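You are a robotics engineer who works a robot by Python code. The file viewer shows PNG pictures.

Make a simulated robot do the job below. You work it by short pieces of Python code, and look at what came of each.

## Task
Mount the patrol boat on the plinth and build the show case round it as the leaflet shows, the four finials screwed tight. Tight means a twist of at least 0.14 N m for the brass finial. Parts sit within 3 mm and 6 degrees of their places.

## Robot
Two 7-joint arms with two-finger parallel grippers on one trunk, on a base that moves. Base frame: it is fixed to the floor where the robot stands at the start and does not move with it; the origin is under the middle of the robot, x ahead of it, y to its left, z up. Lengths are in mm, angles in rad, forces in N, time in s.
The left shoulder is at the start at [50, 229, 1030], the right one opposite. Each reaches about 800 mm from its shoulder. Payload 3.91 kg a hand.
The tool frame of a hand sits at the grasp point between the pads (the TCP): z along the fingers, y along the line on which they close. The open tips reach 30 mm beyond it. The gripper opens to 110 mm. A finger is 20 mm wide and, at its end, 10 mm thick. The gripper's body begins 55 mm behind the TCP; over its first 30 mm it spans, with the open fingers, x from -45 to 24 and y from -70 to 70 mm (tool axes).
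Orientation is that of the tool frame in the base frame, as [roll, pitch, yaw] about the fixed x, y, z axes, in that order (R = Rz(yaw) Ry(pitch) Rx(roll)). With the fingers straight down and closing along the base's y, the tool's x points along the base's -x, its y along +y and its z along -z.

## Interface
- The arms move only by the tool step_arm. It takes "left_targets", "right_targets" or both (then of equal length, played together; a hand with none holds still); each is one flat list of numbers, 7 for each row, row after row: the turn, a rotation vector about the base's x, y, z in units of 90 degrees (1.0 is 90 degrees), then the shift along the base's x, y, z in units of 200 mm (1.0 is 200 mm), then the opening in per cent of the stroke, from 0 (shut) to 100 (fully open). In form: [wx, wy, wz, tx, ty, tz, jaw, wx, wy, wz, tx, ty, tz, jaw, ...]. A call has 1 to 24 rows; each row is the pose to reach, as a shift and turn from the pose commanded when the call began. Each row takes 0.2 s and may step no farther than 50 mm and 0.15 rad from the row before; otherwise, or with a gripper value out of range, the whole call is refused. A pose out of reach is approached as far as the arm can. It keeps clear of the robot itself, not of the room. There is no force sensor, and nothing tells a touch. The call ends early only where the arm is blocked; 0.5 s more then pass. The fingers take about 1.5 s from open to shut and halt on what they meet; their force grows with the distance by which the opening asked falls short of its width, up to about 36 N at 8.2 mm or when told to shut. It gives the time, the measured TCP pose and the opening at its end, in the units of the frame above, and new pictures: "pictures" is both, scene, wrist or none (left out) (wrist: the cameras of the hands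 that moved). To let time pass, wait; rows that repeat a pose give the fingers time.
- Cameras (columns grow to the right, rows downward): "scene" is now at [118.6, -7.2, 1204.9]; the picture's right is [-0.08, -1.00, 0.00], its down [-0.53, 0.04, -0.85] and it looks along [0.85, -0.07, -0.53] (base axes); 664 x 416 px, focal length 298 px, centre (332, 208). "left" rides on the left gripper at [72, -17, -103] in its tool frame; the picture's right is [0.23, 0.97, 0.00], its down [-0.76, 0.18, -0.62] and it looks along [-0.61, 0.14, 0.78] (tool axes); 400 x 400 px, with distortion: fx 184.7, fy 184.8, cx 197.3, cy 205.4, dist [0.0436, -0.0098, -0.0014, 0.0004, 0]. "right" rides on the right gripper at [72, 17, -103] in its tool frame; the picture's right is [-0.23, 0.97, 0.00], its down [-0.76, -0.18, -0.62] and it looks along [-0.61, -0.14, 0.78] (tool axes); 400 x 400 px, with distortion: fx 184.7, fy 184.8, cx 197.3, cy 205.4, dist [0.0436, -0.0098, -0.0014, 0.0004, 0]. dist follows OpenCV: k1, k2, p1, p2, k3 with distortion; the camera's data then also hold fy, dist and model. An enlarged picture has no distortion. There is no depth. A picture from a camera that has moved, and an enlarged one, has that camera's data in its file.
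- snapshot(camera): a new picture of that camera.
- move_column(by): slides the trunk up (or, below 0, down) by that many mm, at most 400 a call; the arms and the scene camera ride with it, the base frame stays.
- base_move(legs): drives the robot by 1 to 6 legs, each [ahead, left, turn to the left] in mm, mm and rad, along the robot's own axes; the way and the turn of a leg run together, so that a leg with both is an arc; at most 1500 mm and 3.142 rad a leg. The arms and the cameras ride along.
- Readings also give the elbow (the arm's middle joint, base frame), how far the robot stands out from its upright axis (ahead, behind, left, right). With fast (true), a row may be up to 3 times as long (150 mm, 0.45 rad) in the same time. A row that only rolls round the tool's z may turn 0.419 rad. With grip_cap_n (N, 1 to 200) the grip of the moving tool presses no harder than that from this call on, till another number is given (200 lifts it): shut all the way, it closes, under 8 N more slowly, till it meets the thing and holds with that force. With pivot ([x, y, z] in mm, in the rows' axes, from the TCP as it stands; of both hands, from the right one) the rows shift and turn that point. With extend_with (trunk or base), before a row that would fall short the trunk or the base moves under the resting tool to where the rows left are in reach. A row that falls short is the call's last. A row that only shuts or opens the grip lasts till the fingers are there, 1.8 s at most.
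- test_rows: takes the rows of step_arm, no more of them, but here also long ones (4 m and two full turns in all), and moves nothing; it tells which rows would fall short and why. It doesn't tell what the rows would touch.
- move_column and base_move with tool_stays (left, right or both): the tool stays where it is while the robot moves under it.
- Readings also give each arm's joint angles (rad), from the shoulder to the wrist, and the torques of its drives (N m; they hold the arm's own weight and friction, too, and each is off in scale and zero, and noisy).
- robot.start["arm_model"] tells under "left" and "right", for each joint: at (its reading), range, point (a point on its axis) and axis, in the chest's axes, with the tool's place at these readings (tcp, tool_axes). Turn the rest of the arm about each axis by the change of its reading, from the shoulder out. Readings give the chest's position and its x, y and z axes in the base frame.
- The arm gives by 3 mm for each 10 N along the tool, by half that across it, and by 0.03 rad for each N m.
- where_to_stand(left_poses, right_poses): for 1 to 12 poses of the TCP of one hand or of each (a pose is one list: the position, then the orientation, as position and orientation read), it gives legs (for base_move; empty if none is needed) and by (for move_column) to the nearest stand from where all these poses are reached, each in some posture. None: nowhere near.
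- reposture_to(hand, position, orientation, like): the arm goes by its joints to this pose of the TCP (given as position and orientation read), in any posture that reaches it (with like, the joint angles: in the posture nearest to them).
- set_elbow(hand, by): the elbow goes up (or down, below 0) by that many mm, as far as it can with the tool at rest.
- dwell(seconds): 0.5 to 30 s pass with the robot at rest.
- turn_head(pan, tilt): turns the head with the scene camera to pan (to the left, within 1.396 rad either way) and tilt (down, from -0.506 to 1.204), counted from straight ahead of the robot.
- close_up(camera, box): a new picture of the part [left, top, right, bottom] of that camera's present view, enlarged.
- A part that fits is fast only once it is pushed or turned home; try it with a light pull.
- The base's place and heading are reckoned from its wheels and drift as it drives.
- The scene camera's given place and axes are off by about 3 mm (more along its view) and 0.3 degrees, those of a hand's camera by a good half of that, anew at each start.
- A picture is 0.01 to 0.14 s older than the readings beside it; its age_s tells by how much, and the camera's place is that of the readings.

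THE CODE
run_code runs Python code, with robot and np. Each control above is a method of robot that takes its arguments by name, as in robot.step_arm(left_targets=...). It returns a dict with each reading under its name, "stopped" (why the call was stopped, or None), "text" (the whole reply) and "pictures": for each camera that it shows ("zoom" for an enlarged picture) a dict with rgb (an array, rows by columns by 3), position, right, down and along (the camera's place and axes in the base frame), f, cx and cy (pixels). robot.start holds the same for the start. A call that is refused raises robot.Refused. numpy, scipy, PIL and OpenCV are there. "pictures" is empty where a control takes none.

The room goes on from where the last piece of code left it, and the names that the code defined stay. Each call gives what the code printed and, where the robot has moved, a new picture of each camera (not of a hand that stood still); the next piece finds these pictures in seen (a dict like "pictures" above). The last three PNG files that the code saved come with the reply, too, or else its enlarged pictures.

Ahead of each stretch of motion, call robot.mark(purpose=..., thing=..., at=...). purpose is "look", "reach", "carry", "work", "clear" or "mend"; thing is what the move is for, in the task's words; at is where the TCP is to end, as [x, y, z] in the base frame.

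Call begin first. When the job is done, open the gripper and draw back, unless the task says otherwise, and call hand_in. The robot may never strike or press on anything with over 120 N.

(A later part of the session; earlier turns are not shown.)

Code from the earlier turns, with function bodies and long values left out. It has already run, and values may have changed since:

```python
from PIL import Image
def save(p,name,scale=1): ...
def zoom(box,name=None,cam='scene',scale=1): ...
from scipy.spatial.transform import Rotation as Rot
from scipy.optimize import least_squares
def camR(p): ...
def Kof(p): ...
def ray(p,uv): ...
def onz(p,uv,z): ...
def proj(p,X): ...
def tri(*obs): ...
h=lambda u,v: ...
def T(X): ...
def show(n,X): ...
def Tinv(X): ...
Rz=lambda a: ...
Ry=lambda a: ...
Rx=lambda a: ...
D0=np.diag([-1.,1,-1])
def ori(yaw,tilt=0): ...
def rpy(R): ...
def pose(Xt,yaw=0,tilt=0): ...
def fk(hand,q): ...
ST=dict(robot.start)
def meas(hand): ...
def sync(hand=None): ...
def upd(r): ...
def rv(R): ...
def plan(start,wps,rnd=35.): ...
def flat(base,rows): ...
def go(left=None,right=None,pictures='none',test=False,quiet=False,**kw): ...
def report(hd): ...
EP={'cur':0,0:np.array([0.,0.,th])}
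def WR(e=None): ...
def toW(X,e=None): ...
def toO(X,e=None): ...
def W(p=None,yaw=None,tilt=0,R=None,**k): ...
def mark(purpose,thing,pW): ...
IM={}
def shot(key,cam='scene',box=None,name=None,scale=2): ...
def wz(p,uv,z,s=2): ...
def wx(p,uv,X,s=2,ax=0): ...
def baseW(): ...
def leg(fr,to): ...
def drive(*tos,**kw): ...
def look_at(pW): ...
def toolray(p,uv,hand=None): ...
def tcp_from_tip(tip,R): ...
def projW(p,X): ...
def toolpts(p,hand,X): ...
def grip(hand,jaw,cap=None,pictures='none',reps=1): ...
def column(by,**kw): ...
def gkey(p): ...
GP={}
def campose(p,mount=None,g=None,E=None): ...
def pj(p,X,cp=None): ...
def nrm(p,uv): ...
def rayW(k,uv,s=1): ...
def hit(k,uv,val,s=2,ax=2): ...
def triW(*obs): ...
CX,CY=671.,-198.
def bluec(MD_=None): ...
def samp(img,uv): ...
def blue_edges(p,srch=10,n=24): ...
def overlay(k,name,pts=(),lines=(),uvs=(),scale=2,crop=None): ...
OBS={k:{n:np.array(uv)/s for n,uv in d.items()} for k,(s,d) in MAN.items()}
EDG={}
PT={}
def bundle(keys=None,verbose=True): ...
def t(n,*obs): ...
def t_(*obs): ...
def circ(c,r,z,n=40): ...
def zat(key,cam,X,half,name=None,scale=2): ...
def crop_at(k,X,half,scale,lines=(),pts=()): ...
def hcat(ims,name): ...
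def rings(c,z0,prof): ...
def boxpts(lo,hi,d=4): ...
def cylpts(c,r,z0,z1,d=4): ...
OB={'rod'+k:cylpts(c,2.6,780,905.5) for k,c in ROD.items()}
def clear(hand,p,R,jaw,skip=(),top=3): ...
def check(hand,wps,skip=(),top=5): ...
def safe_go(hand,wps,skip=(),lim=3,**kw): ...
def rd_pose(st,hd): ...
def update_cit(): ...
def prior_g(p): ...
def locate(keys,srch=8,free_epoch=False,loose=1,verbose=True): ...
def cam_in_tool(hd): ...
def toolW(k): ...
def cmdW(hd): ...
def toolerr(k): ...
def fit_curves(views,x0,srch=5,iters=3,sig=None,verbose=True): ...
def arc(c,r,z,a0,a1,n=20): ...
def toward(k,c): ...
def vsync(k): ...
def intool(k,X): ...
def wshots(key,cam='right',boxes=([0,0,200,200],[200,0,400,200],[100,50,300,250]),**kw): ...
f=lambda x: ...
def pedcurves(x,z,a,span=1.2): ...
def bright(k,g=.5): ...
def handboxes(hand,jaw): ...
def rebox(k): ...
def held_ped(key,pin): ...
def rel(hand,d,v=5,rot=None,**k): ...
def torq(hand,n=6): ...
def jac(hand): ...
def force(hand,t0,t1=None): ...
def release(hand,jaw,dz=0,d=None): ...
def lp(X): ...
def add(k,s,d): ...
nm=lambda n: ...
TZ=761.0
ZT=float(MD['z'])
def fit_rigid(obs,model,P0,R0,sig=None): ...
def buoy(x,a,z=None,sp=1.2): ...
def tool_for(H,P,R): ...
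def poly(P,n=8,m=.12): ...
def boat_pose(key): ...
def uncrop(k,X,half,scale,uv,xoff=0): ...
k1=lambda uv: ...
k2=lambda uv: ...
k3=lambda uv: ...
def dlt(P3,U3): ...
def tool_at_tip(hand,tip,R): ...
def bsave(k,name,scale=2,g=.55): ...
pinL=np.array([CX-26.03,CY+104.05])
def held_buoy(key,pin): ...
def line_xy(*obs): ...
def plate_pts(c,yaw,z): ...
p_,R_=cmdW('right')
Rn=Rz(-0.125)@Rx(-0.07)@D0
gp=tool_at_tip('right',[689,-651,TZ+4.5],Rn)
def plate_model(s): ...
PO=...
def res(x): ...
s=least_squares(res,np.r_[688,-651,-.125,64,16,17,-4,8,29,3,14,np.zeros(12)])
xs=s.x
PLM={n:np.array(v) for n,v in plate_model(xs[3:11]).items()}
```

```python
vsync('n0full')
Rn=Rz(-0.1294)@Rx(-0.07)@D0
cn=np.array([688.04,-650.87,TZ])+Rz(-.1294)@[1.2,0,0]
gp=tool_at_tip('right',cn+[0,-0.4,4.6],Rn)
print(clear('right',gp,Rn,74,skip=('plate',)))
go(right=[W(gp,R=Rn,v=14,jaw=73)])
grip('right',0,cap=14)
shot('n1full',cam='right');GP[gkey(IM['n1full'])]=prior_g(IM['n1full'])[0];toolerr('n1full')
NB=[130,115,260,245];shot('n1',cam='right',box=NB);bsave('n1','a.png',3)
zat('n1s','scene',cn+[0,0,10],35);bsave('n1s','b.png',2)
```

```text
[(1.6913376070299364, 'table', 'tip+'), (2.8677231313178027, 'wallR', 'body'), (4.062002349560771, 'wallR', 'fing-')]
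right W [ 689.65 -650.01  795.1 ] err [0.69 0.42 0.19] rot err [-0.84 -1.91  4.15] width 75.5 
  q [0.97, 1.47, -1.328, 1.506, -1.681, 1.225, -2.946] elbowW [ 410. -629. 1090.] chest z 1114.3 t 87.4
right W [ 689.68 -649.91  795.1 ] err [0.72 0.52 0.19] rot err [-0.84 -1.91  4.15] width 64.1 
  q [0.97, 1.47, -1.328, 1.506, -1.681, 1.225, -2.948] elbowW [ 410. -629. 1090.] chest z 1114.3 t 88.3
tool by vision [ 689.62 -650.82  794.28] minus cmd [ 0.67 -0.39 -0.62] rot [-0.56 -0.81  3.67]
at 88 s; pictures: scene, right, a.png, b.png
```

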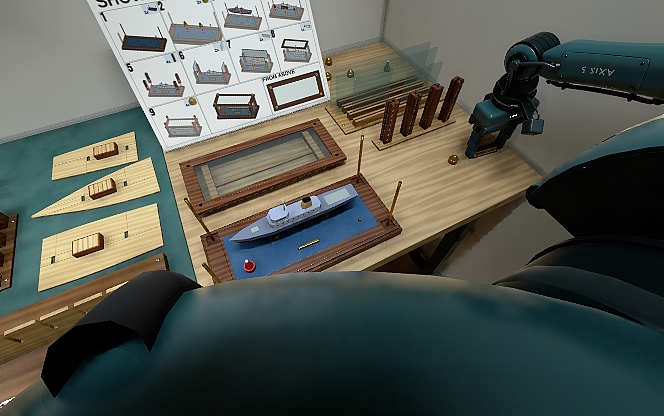

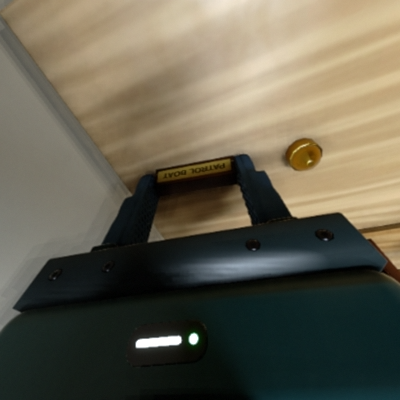

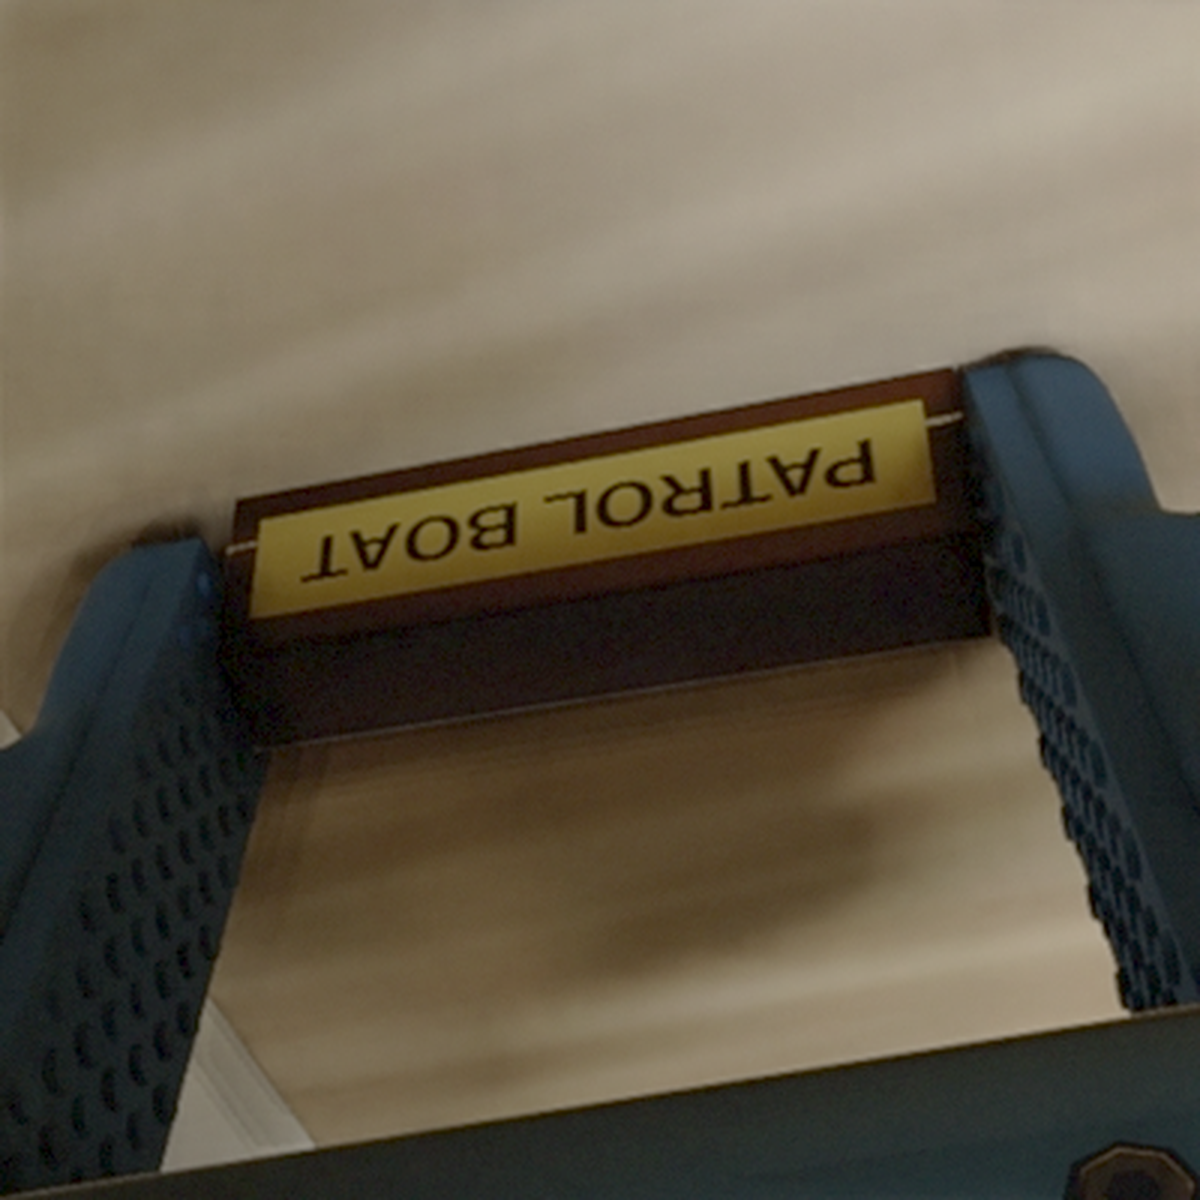

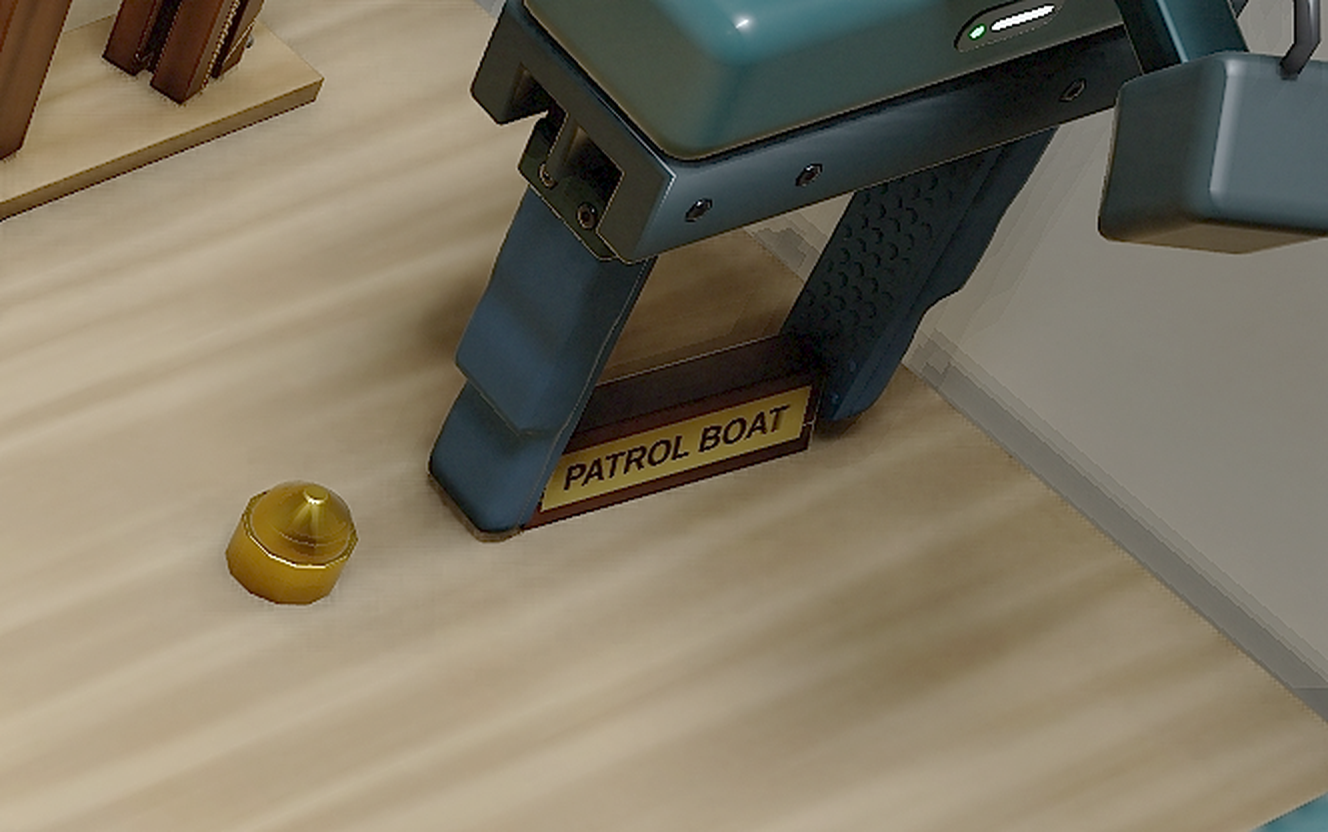

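```python
shot('f4R',cam='right',box=[268,120,338,190],name='c.png')
Pn,Rpl=fit_rigid([('n1',3,dict(FLb=(955,368),FRb=(237,499),BLt=(993,636),lLb=(921,398),lRb=(259,520),lLt=(936,501),lRt=(249,619))),('n1s',2,dict(FRb=(808,449),lRb=(800,438),lRt=(811,385),lLb=(541,511)))],PLM,np.array([688.04,-650.87,TZ]),Rz(-.1294),sig=[2,2,.2,2,2,30])
P_,R_=toolW('n1full');NH=(R_.T@(Pn-P_),R_.T@Rpl);print(NH[0])
del OB['plate']
mark('carry','name plate',[641,-198,818])
rel('right',[0,6,16],v=8)
shot('n2full',cam='right');GP[gkey(IM['n2full'])]=prior_g(IM['n2full'])[0]
shot('n2',cam='right',box=NB);P_,R_=toolW('n2full');Pn=P_+R_@NH[0];Rpl=R_@NH[1]
def plate_edges(P,R,which=(('FLb','FRb'),('lLb','lRb'),('lLt','lRt'),('lLb','lLt'),('lRb','lRt'),('BLt','BRt'))):
    return [P+np.linspace(PLM[a]*.92+PLM[b]*.08,PLM[a]*.08+PLM[b]*.92,14 if abs(PLM[a][1]-PLM[b][1])>5 else 6)@R.T for a,b in which]
overlay(bright('n2'),'a.png',lines=plate_edges(Pn,Rpl),scale=3);IM.pop('_b');
```

```text
delta [ 0.21 -0.28 -0.76  0.43 -0.2   4.53] rms px 0.81
[ 1.35  1.9  33.99]
right W [ 688.35 -643.65  812.  ] err [-0.6   0.78  1.09] rot err [-1.84 -1.78  0.15] width 64.1 
  q [0.99, 1.491, -1.307, 1.55, -1.682, 1.267, -2.925] elbowW [ 406. -628. 1095.] chest z 1114.3 t 89.5
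at 90 s; pictures: scene, right, c.png, a.png
```

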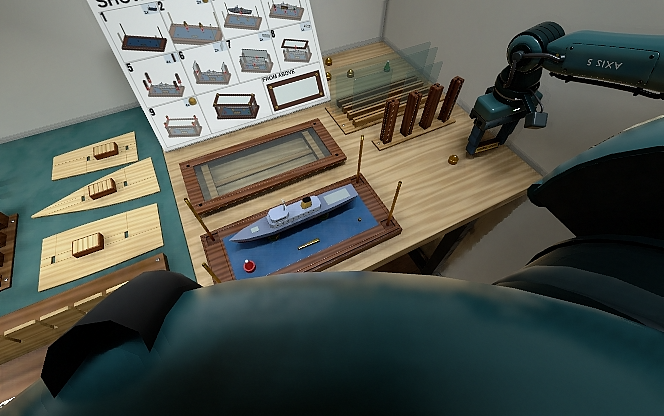

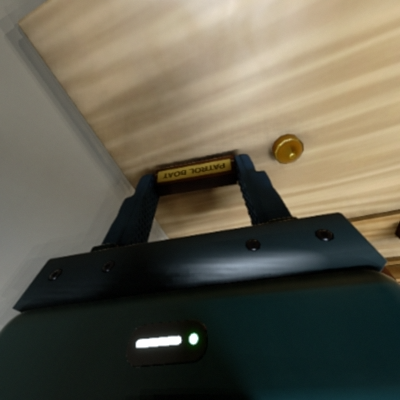

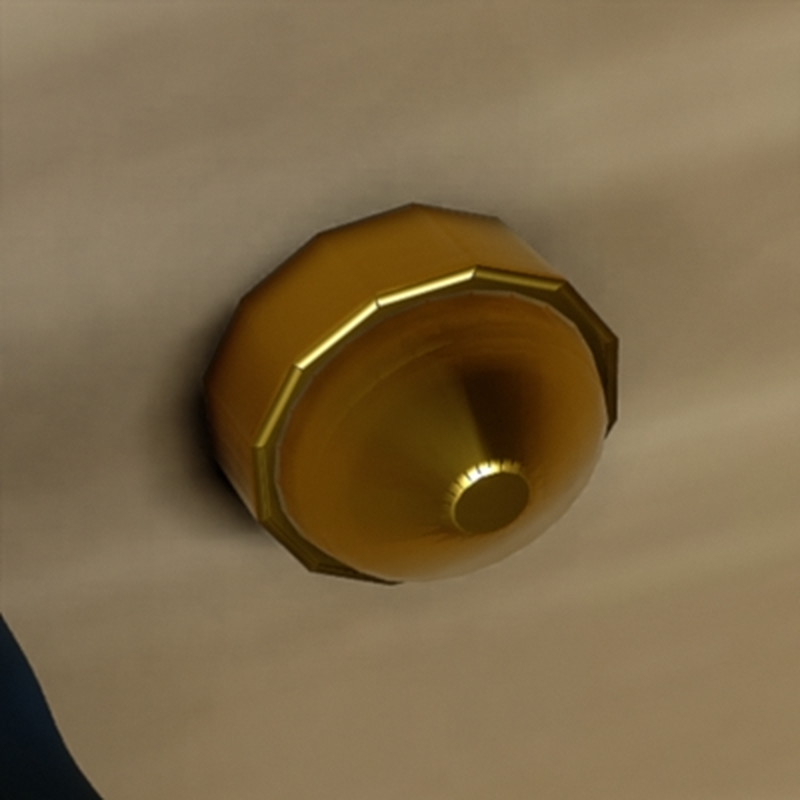

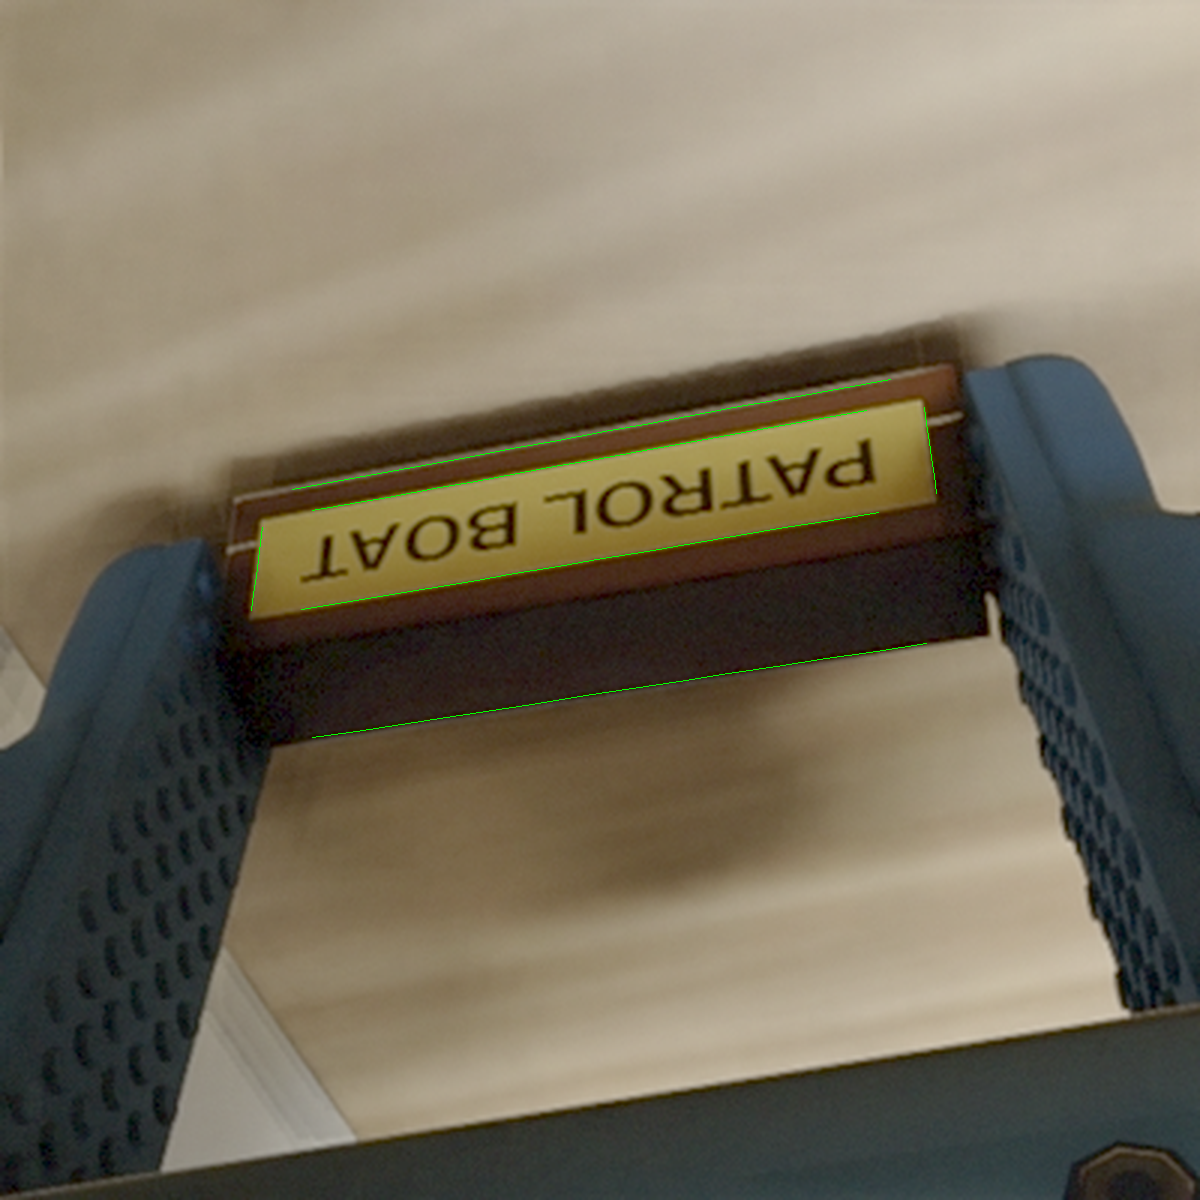

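```python
seatN=np.array([CX-30.15,CY,ZT]);Pt,Rt=tool_for(NH,seatN,np.eye(3))
safe_go('right',[W([686,-610,868],R=Rn,v=32),W([662,-420,880],R=Rz(-.05)@Rt,v=38),W([650,-300,880],R=Rt,v=38),W(Pt+[-2,0,58],R=Rt,v=34,rnd=20),W(Pt+[0,0,20],R=Rt,v=20,rnd=5),W(Pt+[0,0,8],R=Rt,v=10)])
def held_plate(key):
    wshots(key);shot(key,cam='right',box=NB);P_,R_=toolW(key+'full');P0=P_+R_@NH[0];R0=R_@NH[1]
    f=lambda x:plate_edges(P0+x[:3],Rot.from_rotvec(x[3:]/1000).as_matrix()@R0)
    x=fit_curves([(key,f)],np.zeros(6),srch=4,sig=[1,1,.4,8,8,8])
    P1=P0+x[:3];R1=Rot.from_rotvec(x[3:]/1000).as_matrix()@R0;print('by hand',P0-seatN,'fit',P1-seatN,rv(R1)*1000)
    overlay(bright(key),'a.png',lines=f(x),scale=2);IM.pop('_b');return P1,R1
Pn,Rpl=held_plate('n3')
zat('n3s','scene',seatN+[0,0,10],35);bsave('n3s','b.png',2)
```

```text
clear: [(11.8, 'plinth', 'tip+', 17), (11.8, 'wallR', 'body', 0), (12.0, 'boat', 'fing+', 17), (24.0, 'rodFR', 'fing-', 10), (25.2, 'table', 'tip+', 0)] of 18
18 rows: every row is in reach
right W [ 643.32 -197.36  826.  ] err [ 1.15  0.13 -0.39] rot err [ 3.31 -0.28 -4.39] width 64.1 
  q [1.147, 0.614, -1.477, 2.147, -1.95, 1.696, -1.625] elbowW [ 609. -483. 1008.] chest z 1113.4 t 93.4
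locate ['n3q0', 'n3q1', 'n3q2'] n 49 edges [37  3  0  9] rms 0.09 g-g0 [-0.24 -0.78 -0.15  0.55 -0.28  0.15]
tool by vision [ 642.61 -198.52  826.01] minus cmd [ 0.44 -1.03 -0.39] rot [ 2.36  0.35 -5.06]
fit [-0.26 -0.08  0.17  1.7   9.29  0.67] med 0.25
by hand [ 0.42 -0.94  7.61] fit [ 0.16 -1.02  7.79] [ 4.04  9.65 -4.39]
at 93 s; pictures: scene, right, a.png, b.png
```

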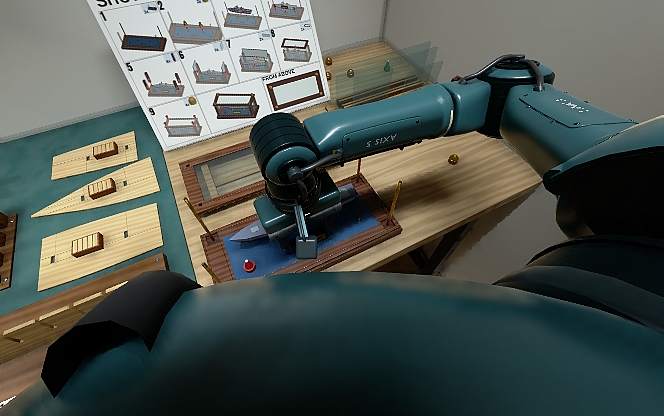

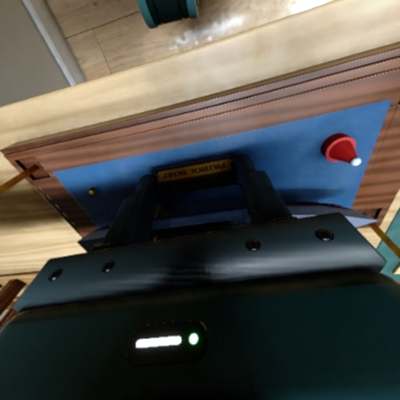

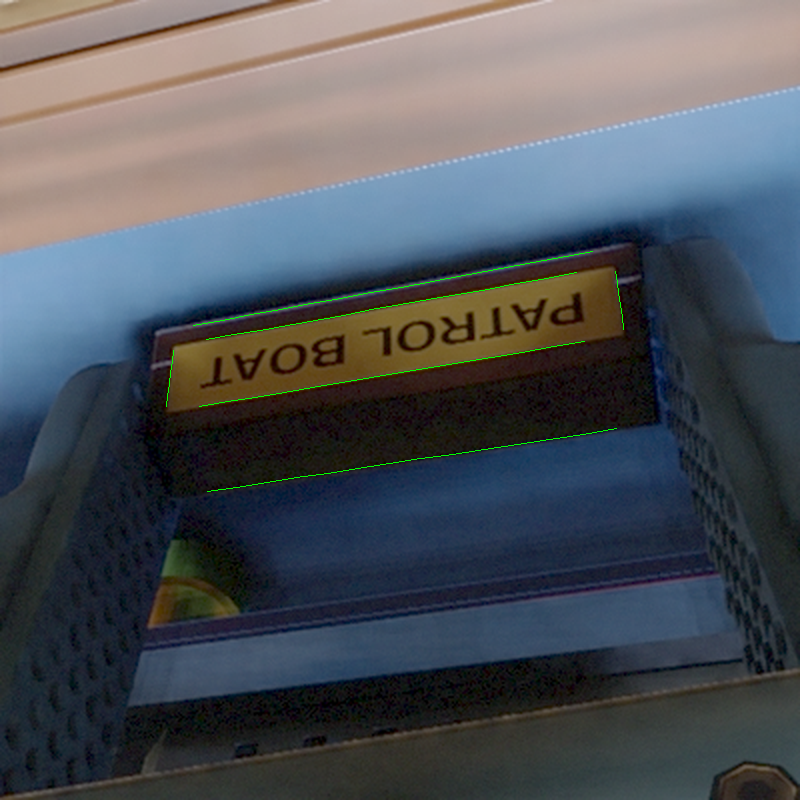

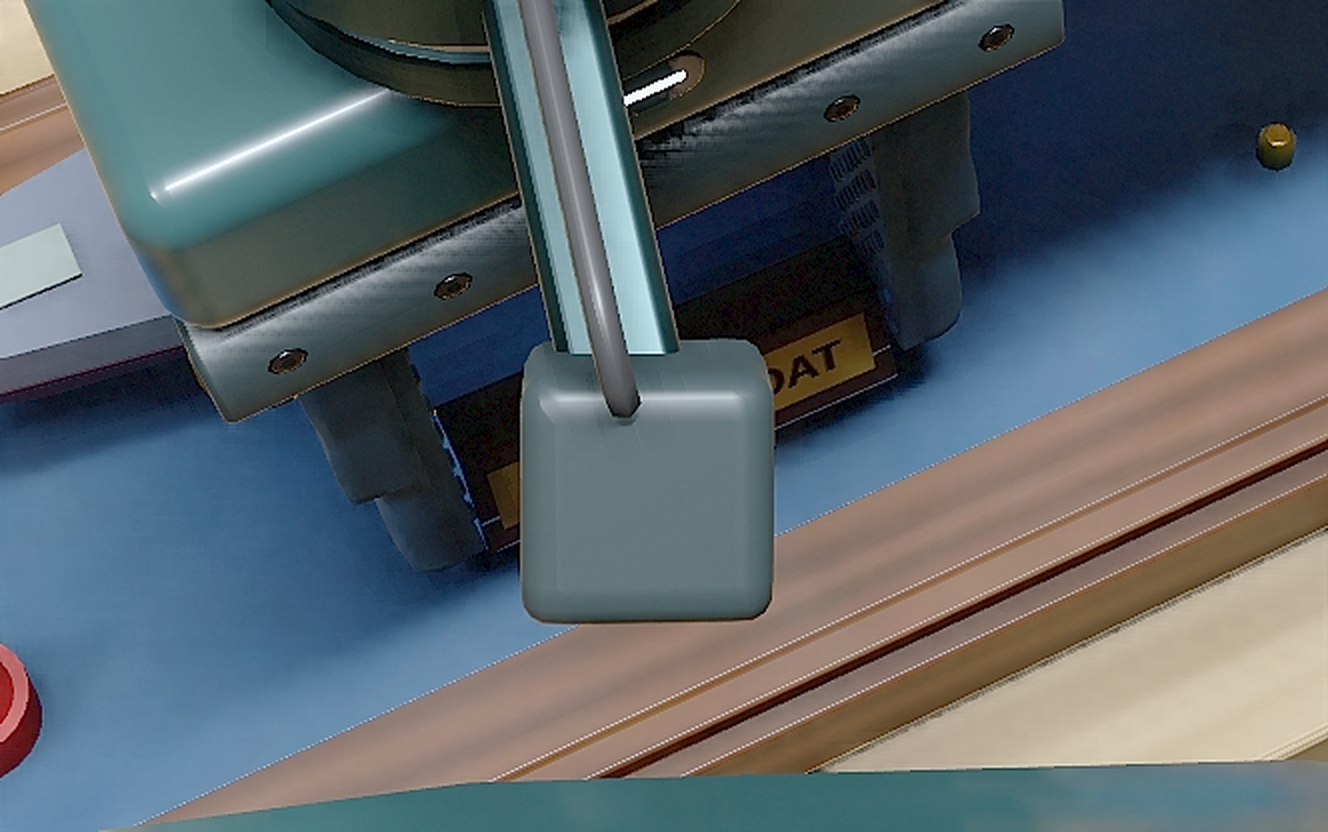

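```python
t0=torq('right');mark('work','name plate',Pt)
p_,R_=cmdW('right')
go(right=[W(p_+[-0.25,1.0,-2],R=Rz(.003)@R_,v=2),W(p_+[-0.25,1.0,-11.5],v=3)])
force('right',t0)
Pn,Rpl=held_plate('n4')
```

```text
right W [ 642.93 -196.93  817.4 ] err [ 1.01 -0.44  2.51] rot err [ 5.32 -3.25  1.62] width 64.2 
  q [1.131, 0.611, -1.492, 2.135, -1.976, 1.677, -1.637] elbowW [ 604. -481. 1002.] chest z 1113.5 t 94.8
dtau [-1.22  0.38 -1.16 -0.45 -0.16 -0.52 -0.05] force by hand [ 1.    2.14 -5.96]
locate ['n4q0', 'n4q1', 'n4q2'] n 48 edges [38  3  0  7] rms 0.1 g-g0 [ 0.08 -0.32  0.3   0.34 -0.23  0.9 ]
tool by vision [ 642.61 -197.77  816.79] minus cmd [ 0.68 -1.28  1.9 ] rot [ 5.28 -2.63  0.07]
fit [ 0.11 -0.25  0.93 -4.46  9.5  -1.05] med 0.25
by hand [ 0.52 -0.11 -1.61] fit [ 0.64 -0.35 -0.68] [0.83 6.87 2.  ]
at 95 s; pictures: scene, right, a.png
```

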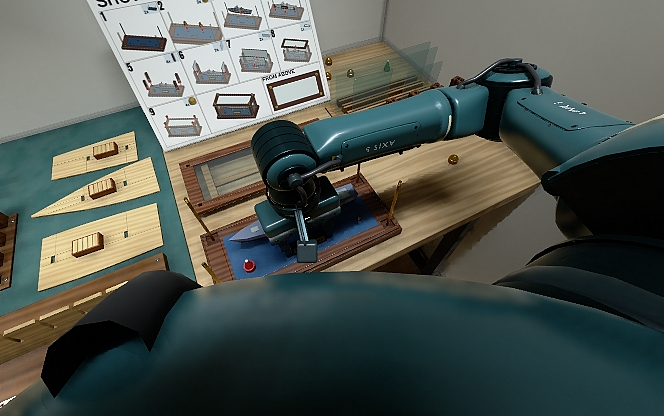

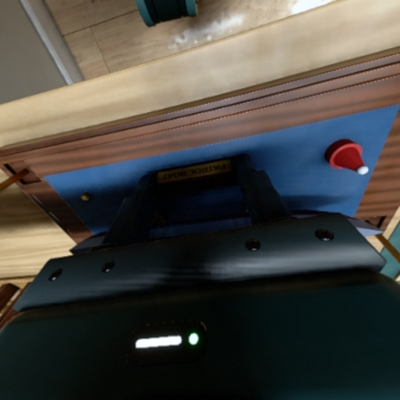

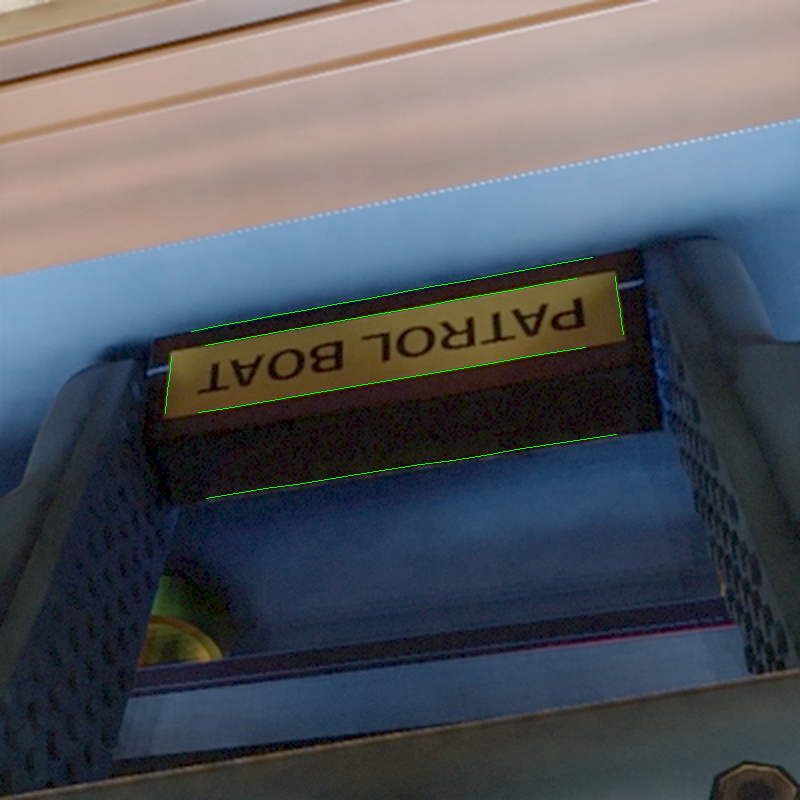

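```python
OB['plateL']=plate_pts(seatN,0,ZT)
p_,R_=cmdW('right');mark('clear','name plate',p_+[0,0,60])
release('right',74,2.2)
p_,R_=cmdW('right')
mark('reach','green buoy',[1069,-638,792])
safe_go('right',[W(p_+[-1,0,70],R=R_,v=32,rnd=15),W([690,-330,985],R=ori(-0.5),jaw=32)],lim=2.5)
shot('n5plinth',box=[190,150,420,294],name='a.png')
drive([350,-275,1.0])
look_at([900,-450,800])
shot('g0full',name='b.png')
```

```text
right W [ 643.1 -197.4  817.5] err [ 1.18 -0.91  0.41] rot err [ 3.33 -7.26  0.62] width 73.7 
  q [1.133, 0.613, -1.492, 2.136, -1.977, 1.677, -1.637] elbowW [ 600. -481. 1001.] chest z 1113.3 t 95.5
clear: [(4.3, 'plateL', 'tip+', 0), (5.2, 'plinth', 'tip+', 0), (9.9, 'boat', 'tip+', 3), (23.6, 'pedA', 'fing+', 0), (23.7, 'pedB', 'fing-', 0)] of 8
8 rows: every row is in reach
right W [ 690.36 -330.75  984.3 ] err [ 0.36 -0.75 -0.7 ] rot err [ 3.63 -0.85 -2.43] width 49.5 
  q [1.424, 1.037, -1.185, 2.119, -1.497, 1.827, -1.552] elbowW [ 537. -577. 1093.] chest z 1113.6 t 97.6
stopped None baseW [ 347.55 -269.29    1.02] epoch 3
left W [320.9  182.04 961.  ] err [0. 0. 0.] rot err [0. 0. 0.] width 108.2 
  q [1.634, 1.407, -1.63, 2.047, 2.082, -1.227, -1.026] elbowW [ -38.  112. 1118.] chest z 1113.6 t 101.1
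right W [748.93 -76.04 984.5 ] err [0. 0. 0.] rot err [0. 0. 0.] width 32.2 
  q [1.424, 1.035, -1.185, 2.128, -1.503, 1.826, -1.546] elbowW [ 876. -337. 1098.] chest z 1113.6 t 101.1
at 103 s; pictures: scene, right, left, a.png, b.png
```

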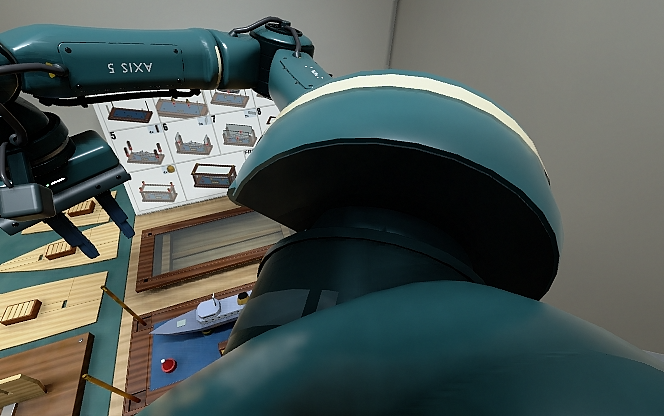

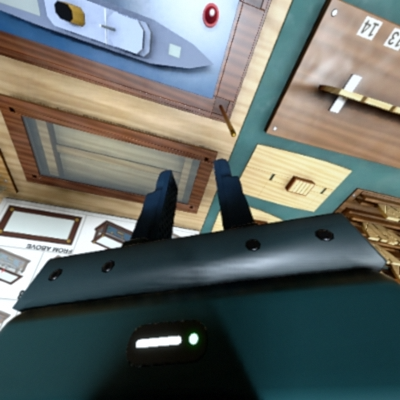

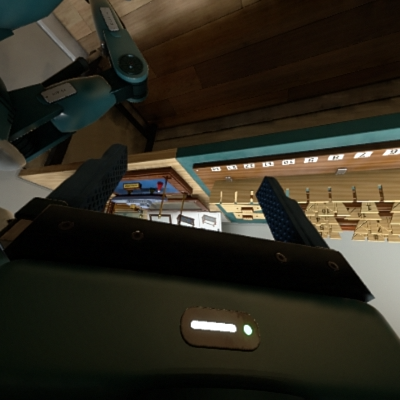

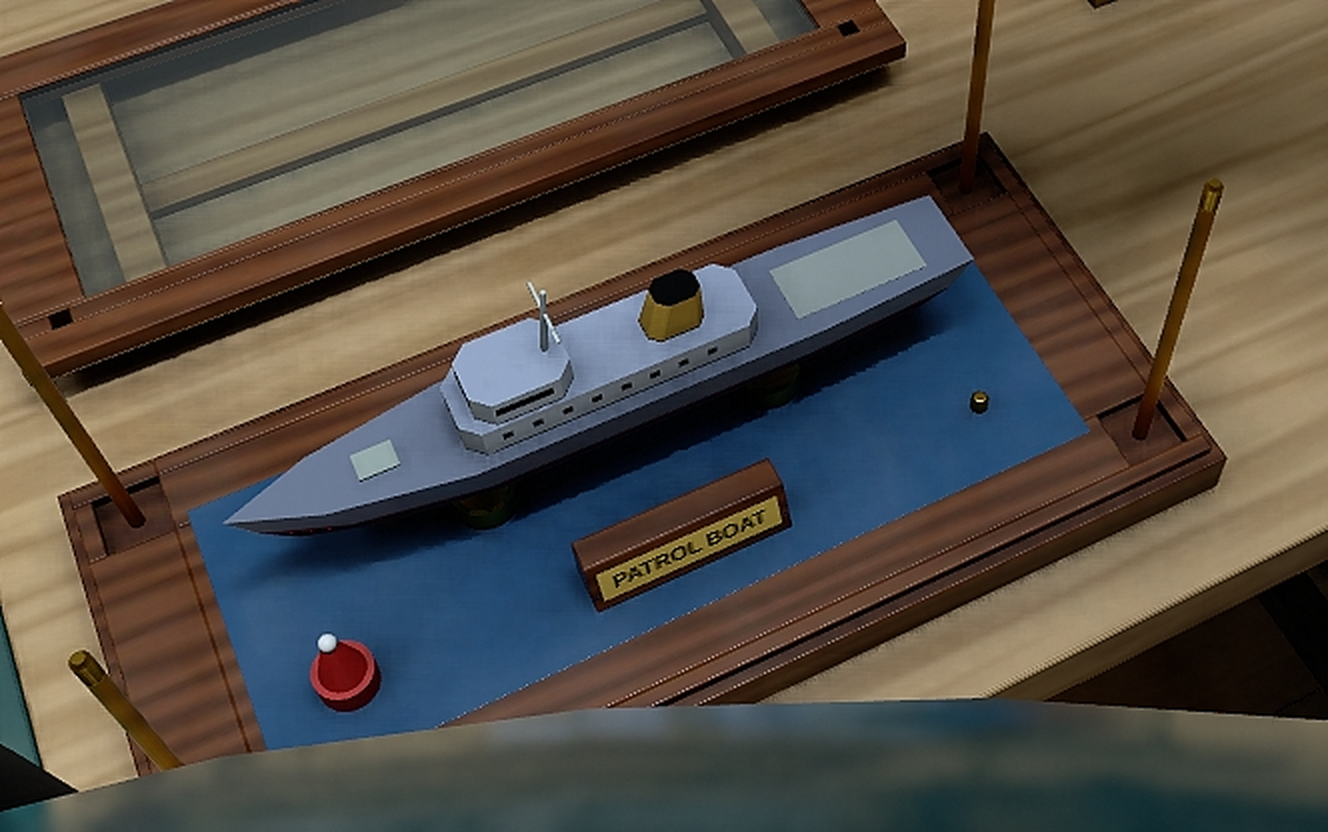

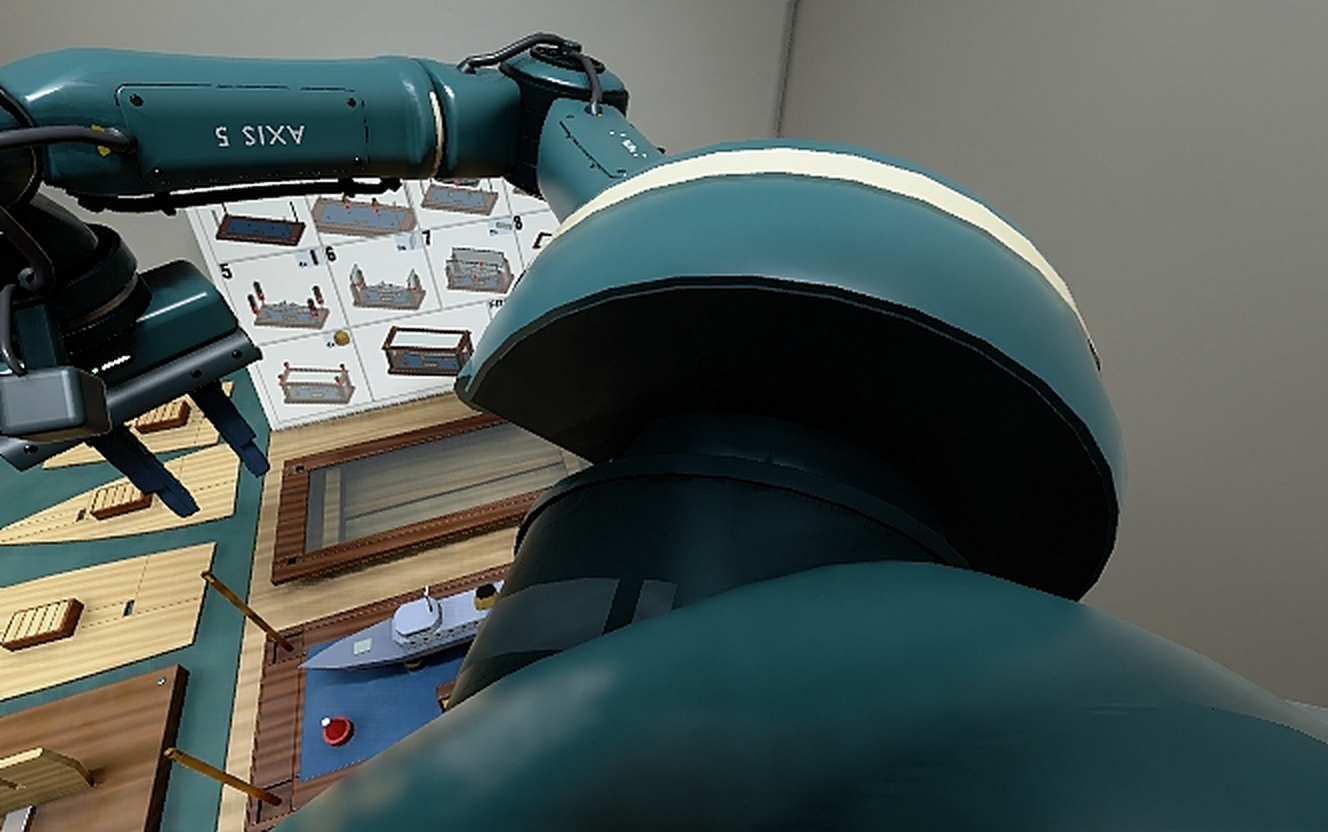

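```python
def relocate(keys,srchs=(22,12,5,3)):
    e=EP['cur'];E0=EP[e].copy();C=bluec();allp=dict(PT,FL=C[0],FR=C[1],BR=C[2],BL=C[3]);gs=sorted({gkey(IM[k]) for k in keys});pri={gkey(IM[k]):prior_g(IM[k]) for k in keys}
    for g in gs: GP[g]=pri[g][0]
    b0=np.array(ST['robot x, y, heading'][:2])
    def mkE(x):  # turn about the robot
        Z=Rz(x[2]/1000)[:2,:2];return np.r_[Z@(E0[:2]-b0)+b0+x[:2],E0[2]+x[2]/1000]
    x=np.zeros(3+6*len(gs))
    for sr in srchs:
        NE={}
        for k in keys:
            EDG[k]=blue_edges(IM[k],sr)
            if EDG[k]: NE[k]=(np.array([a for a,u in EDG[k]]),nrm(IM[k],[u for a,u in EDG[k]]))
        def res(x,det=False):
            r=[np.zeros(0)]
            for k in keys:
                p=IM[k];i=gs.index(gkey(p));cp=campose(p,g=pri[gs[i]][0]+x[3+6*i:9+6*i],E=mkE(x))
                if OBS.get(k): r.append((pj(p,[allp[n] for n in OBS[k]],cp)-np.array(list(OBS[k].values()))).ravel()/.6)
                if k in NE:
                    c=(C-cp[0])@cp[1];l=np.cross(c,np.roll(c,-1,0));l/=np.linalg.norm(l[:,:2],axis=1)[:,None];r.append((l[NE[k][0]]*NE[k][1]).sum(1)*p['f']/.6)
            r=np.concatenate(r)
            if det: return r*.6
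            return np.r_[np.sign(r)*np.sqrt(2*(np.sqrt(1+r*r)-1)),x[:3]/[15,15,20],x[3:]/np.concatenate([pri[g][1] for g in gs])]
        x=least_squares(res,x).x;EP[e]=mkE(x)
        for i,g in enumerate(gs): GP[g]=pri[g][0]+x[3+6*i:9+6*i]
    r=res(x,True);print('relocate',x[:3],{k:np.bincount(NE[k][0],minlength=4).tolist() for k in NE},'rms',round(float(np.sqrt(np.mean(r**2))),2),'g',x[3:],'baseW',baseW())
shot('g0R',cam='right',box=[0,0,260,260]);shot('g0s',box=[100,270,280,410])
relocate(['g0R','g0s','g0full'])
overlay('g0R','a.png',pts=[PT[n] for n in PT if n[0] in 'hs'],uvs=[u for e,u in EDG['g0R']],scale=2.5)
```

```text
relocate [ 0.19  1.58 18.16] {'g0R': [0, 0, 24, 10], 'g0s': [5, 0, 4, 12], 'g0full': [4, 0, 6, 12]} rms 0.39 g [-0.14 -0.34 -0.18  0.48  0.05 -0.41 -0.53 -0.13  0.42 -0.12 -0.11  1.17] baseW [ 347.04 -270.89    1.  ]
at 103 s; pictures: a.png
```

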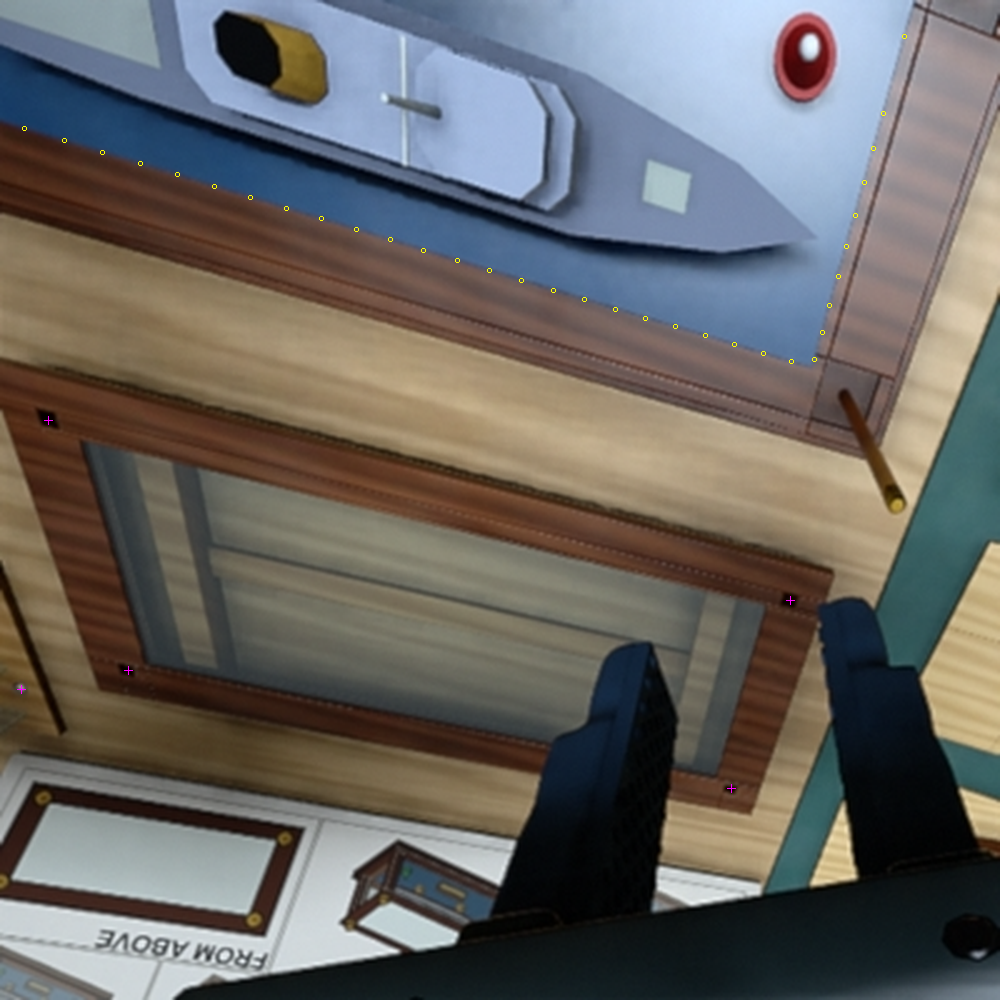

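```python
Rg=ori(-0.9);gc=np.array([1068.3,-637])
safe_go('right',[W([960,-420,985],R=ori(-0.35)),W([1062,-625,950],R=Rg,rnd=30),W([*gc,832],R=Rg,v=30)])
shot('g1full',cam='right',name='b.png',scale=3);GP[gkey(IM['g1full'])]=prior_g(IM['g1full'])[0];toolerr('g1full')
zat('g1','right',[*gc,772],45);a=toward('g1',gc)
bsave('g1','a.png',2)
```

```text
clear: [(7.6, 'wallR', 'wrist', 19), (14.8, 'green', 'tip-', 19), (33.5, 'long1', 'rail', 19), (42.0, 'table', 'tip-', 19), (52.0, 'rodBL', 'tip+', 0)] of 20
20 rows: every row is in reach
right W [1069.07 -636.57  832.1 ] err [0.77 0.43 0.1 ] rot err [-3.02  2.19  1.41] width 32.2 
  q [1.571, 1.824, -2.056, 0.721, -1.196, 1.258, -2.407] elbowW [ 787. -575. 1108.] chest z 1117.1 t 107.1
tool by vision [1068.92 -637.99  832.61] minus cmd [ 0.62 -0.99  0.61] rot [-2.42  2.    0.59]
at 107 s; pictures: scene, right, b.png, a.png
```

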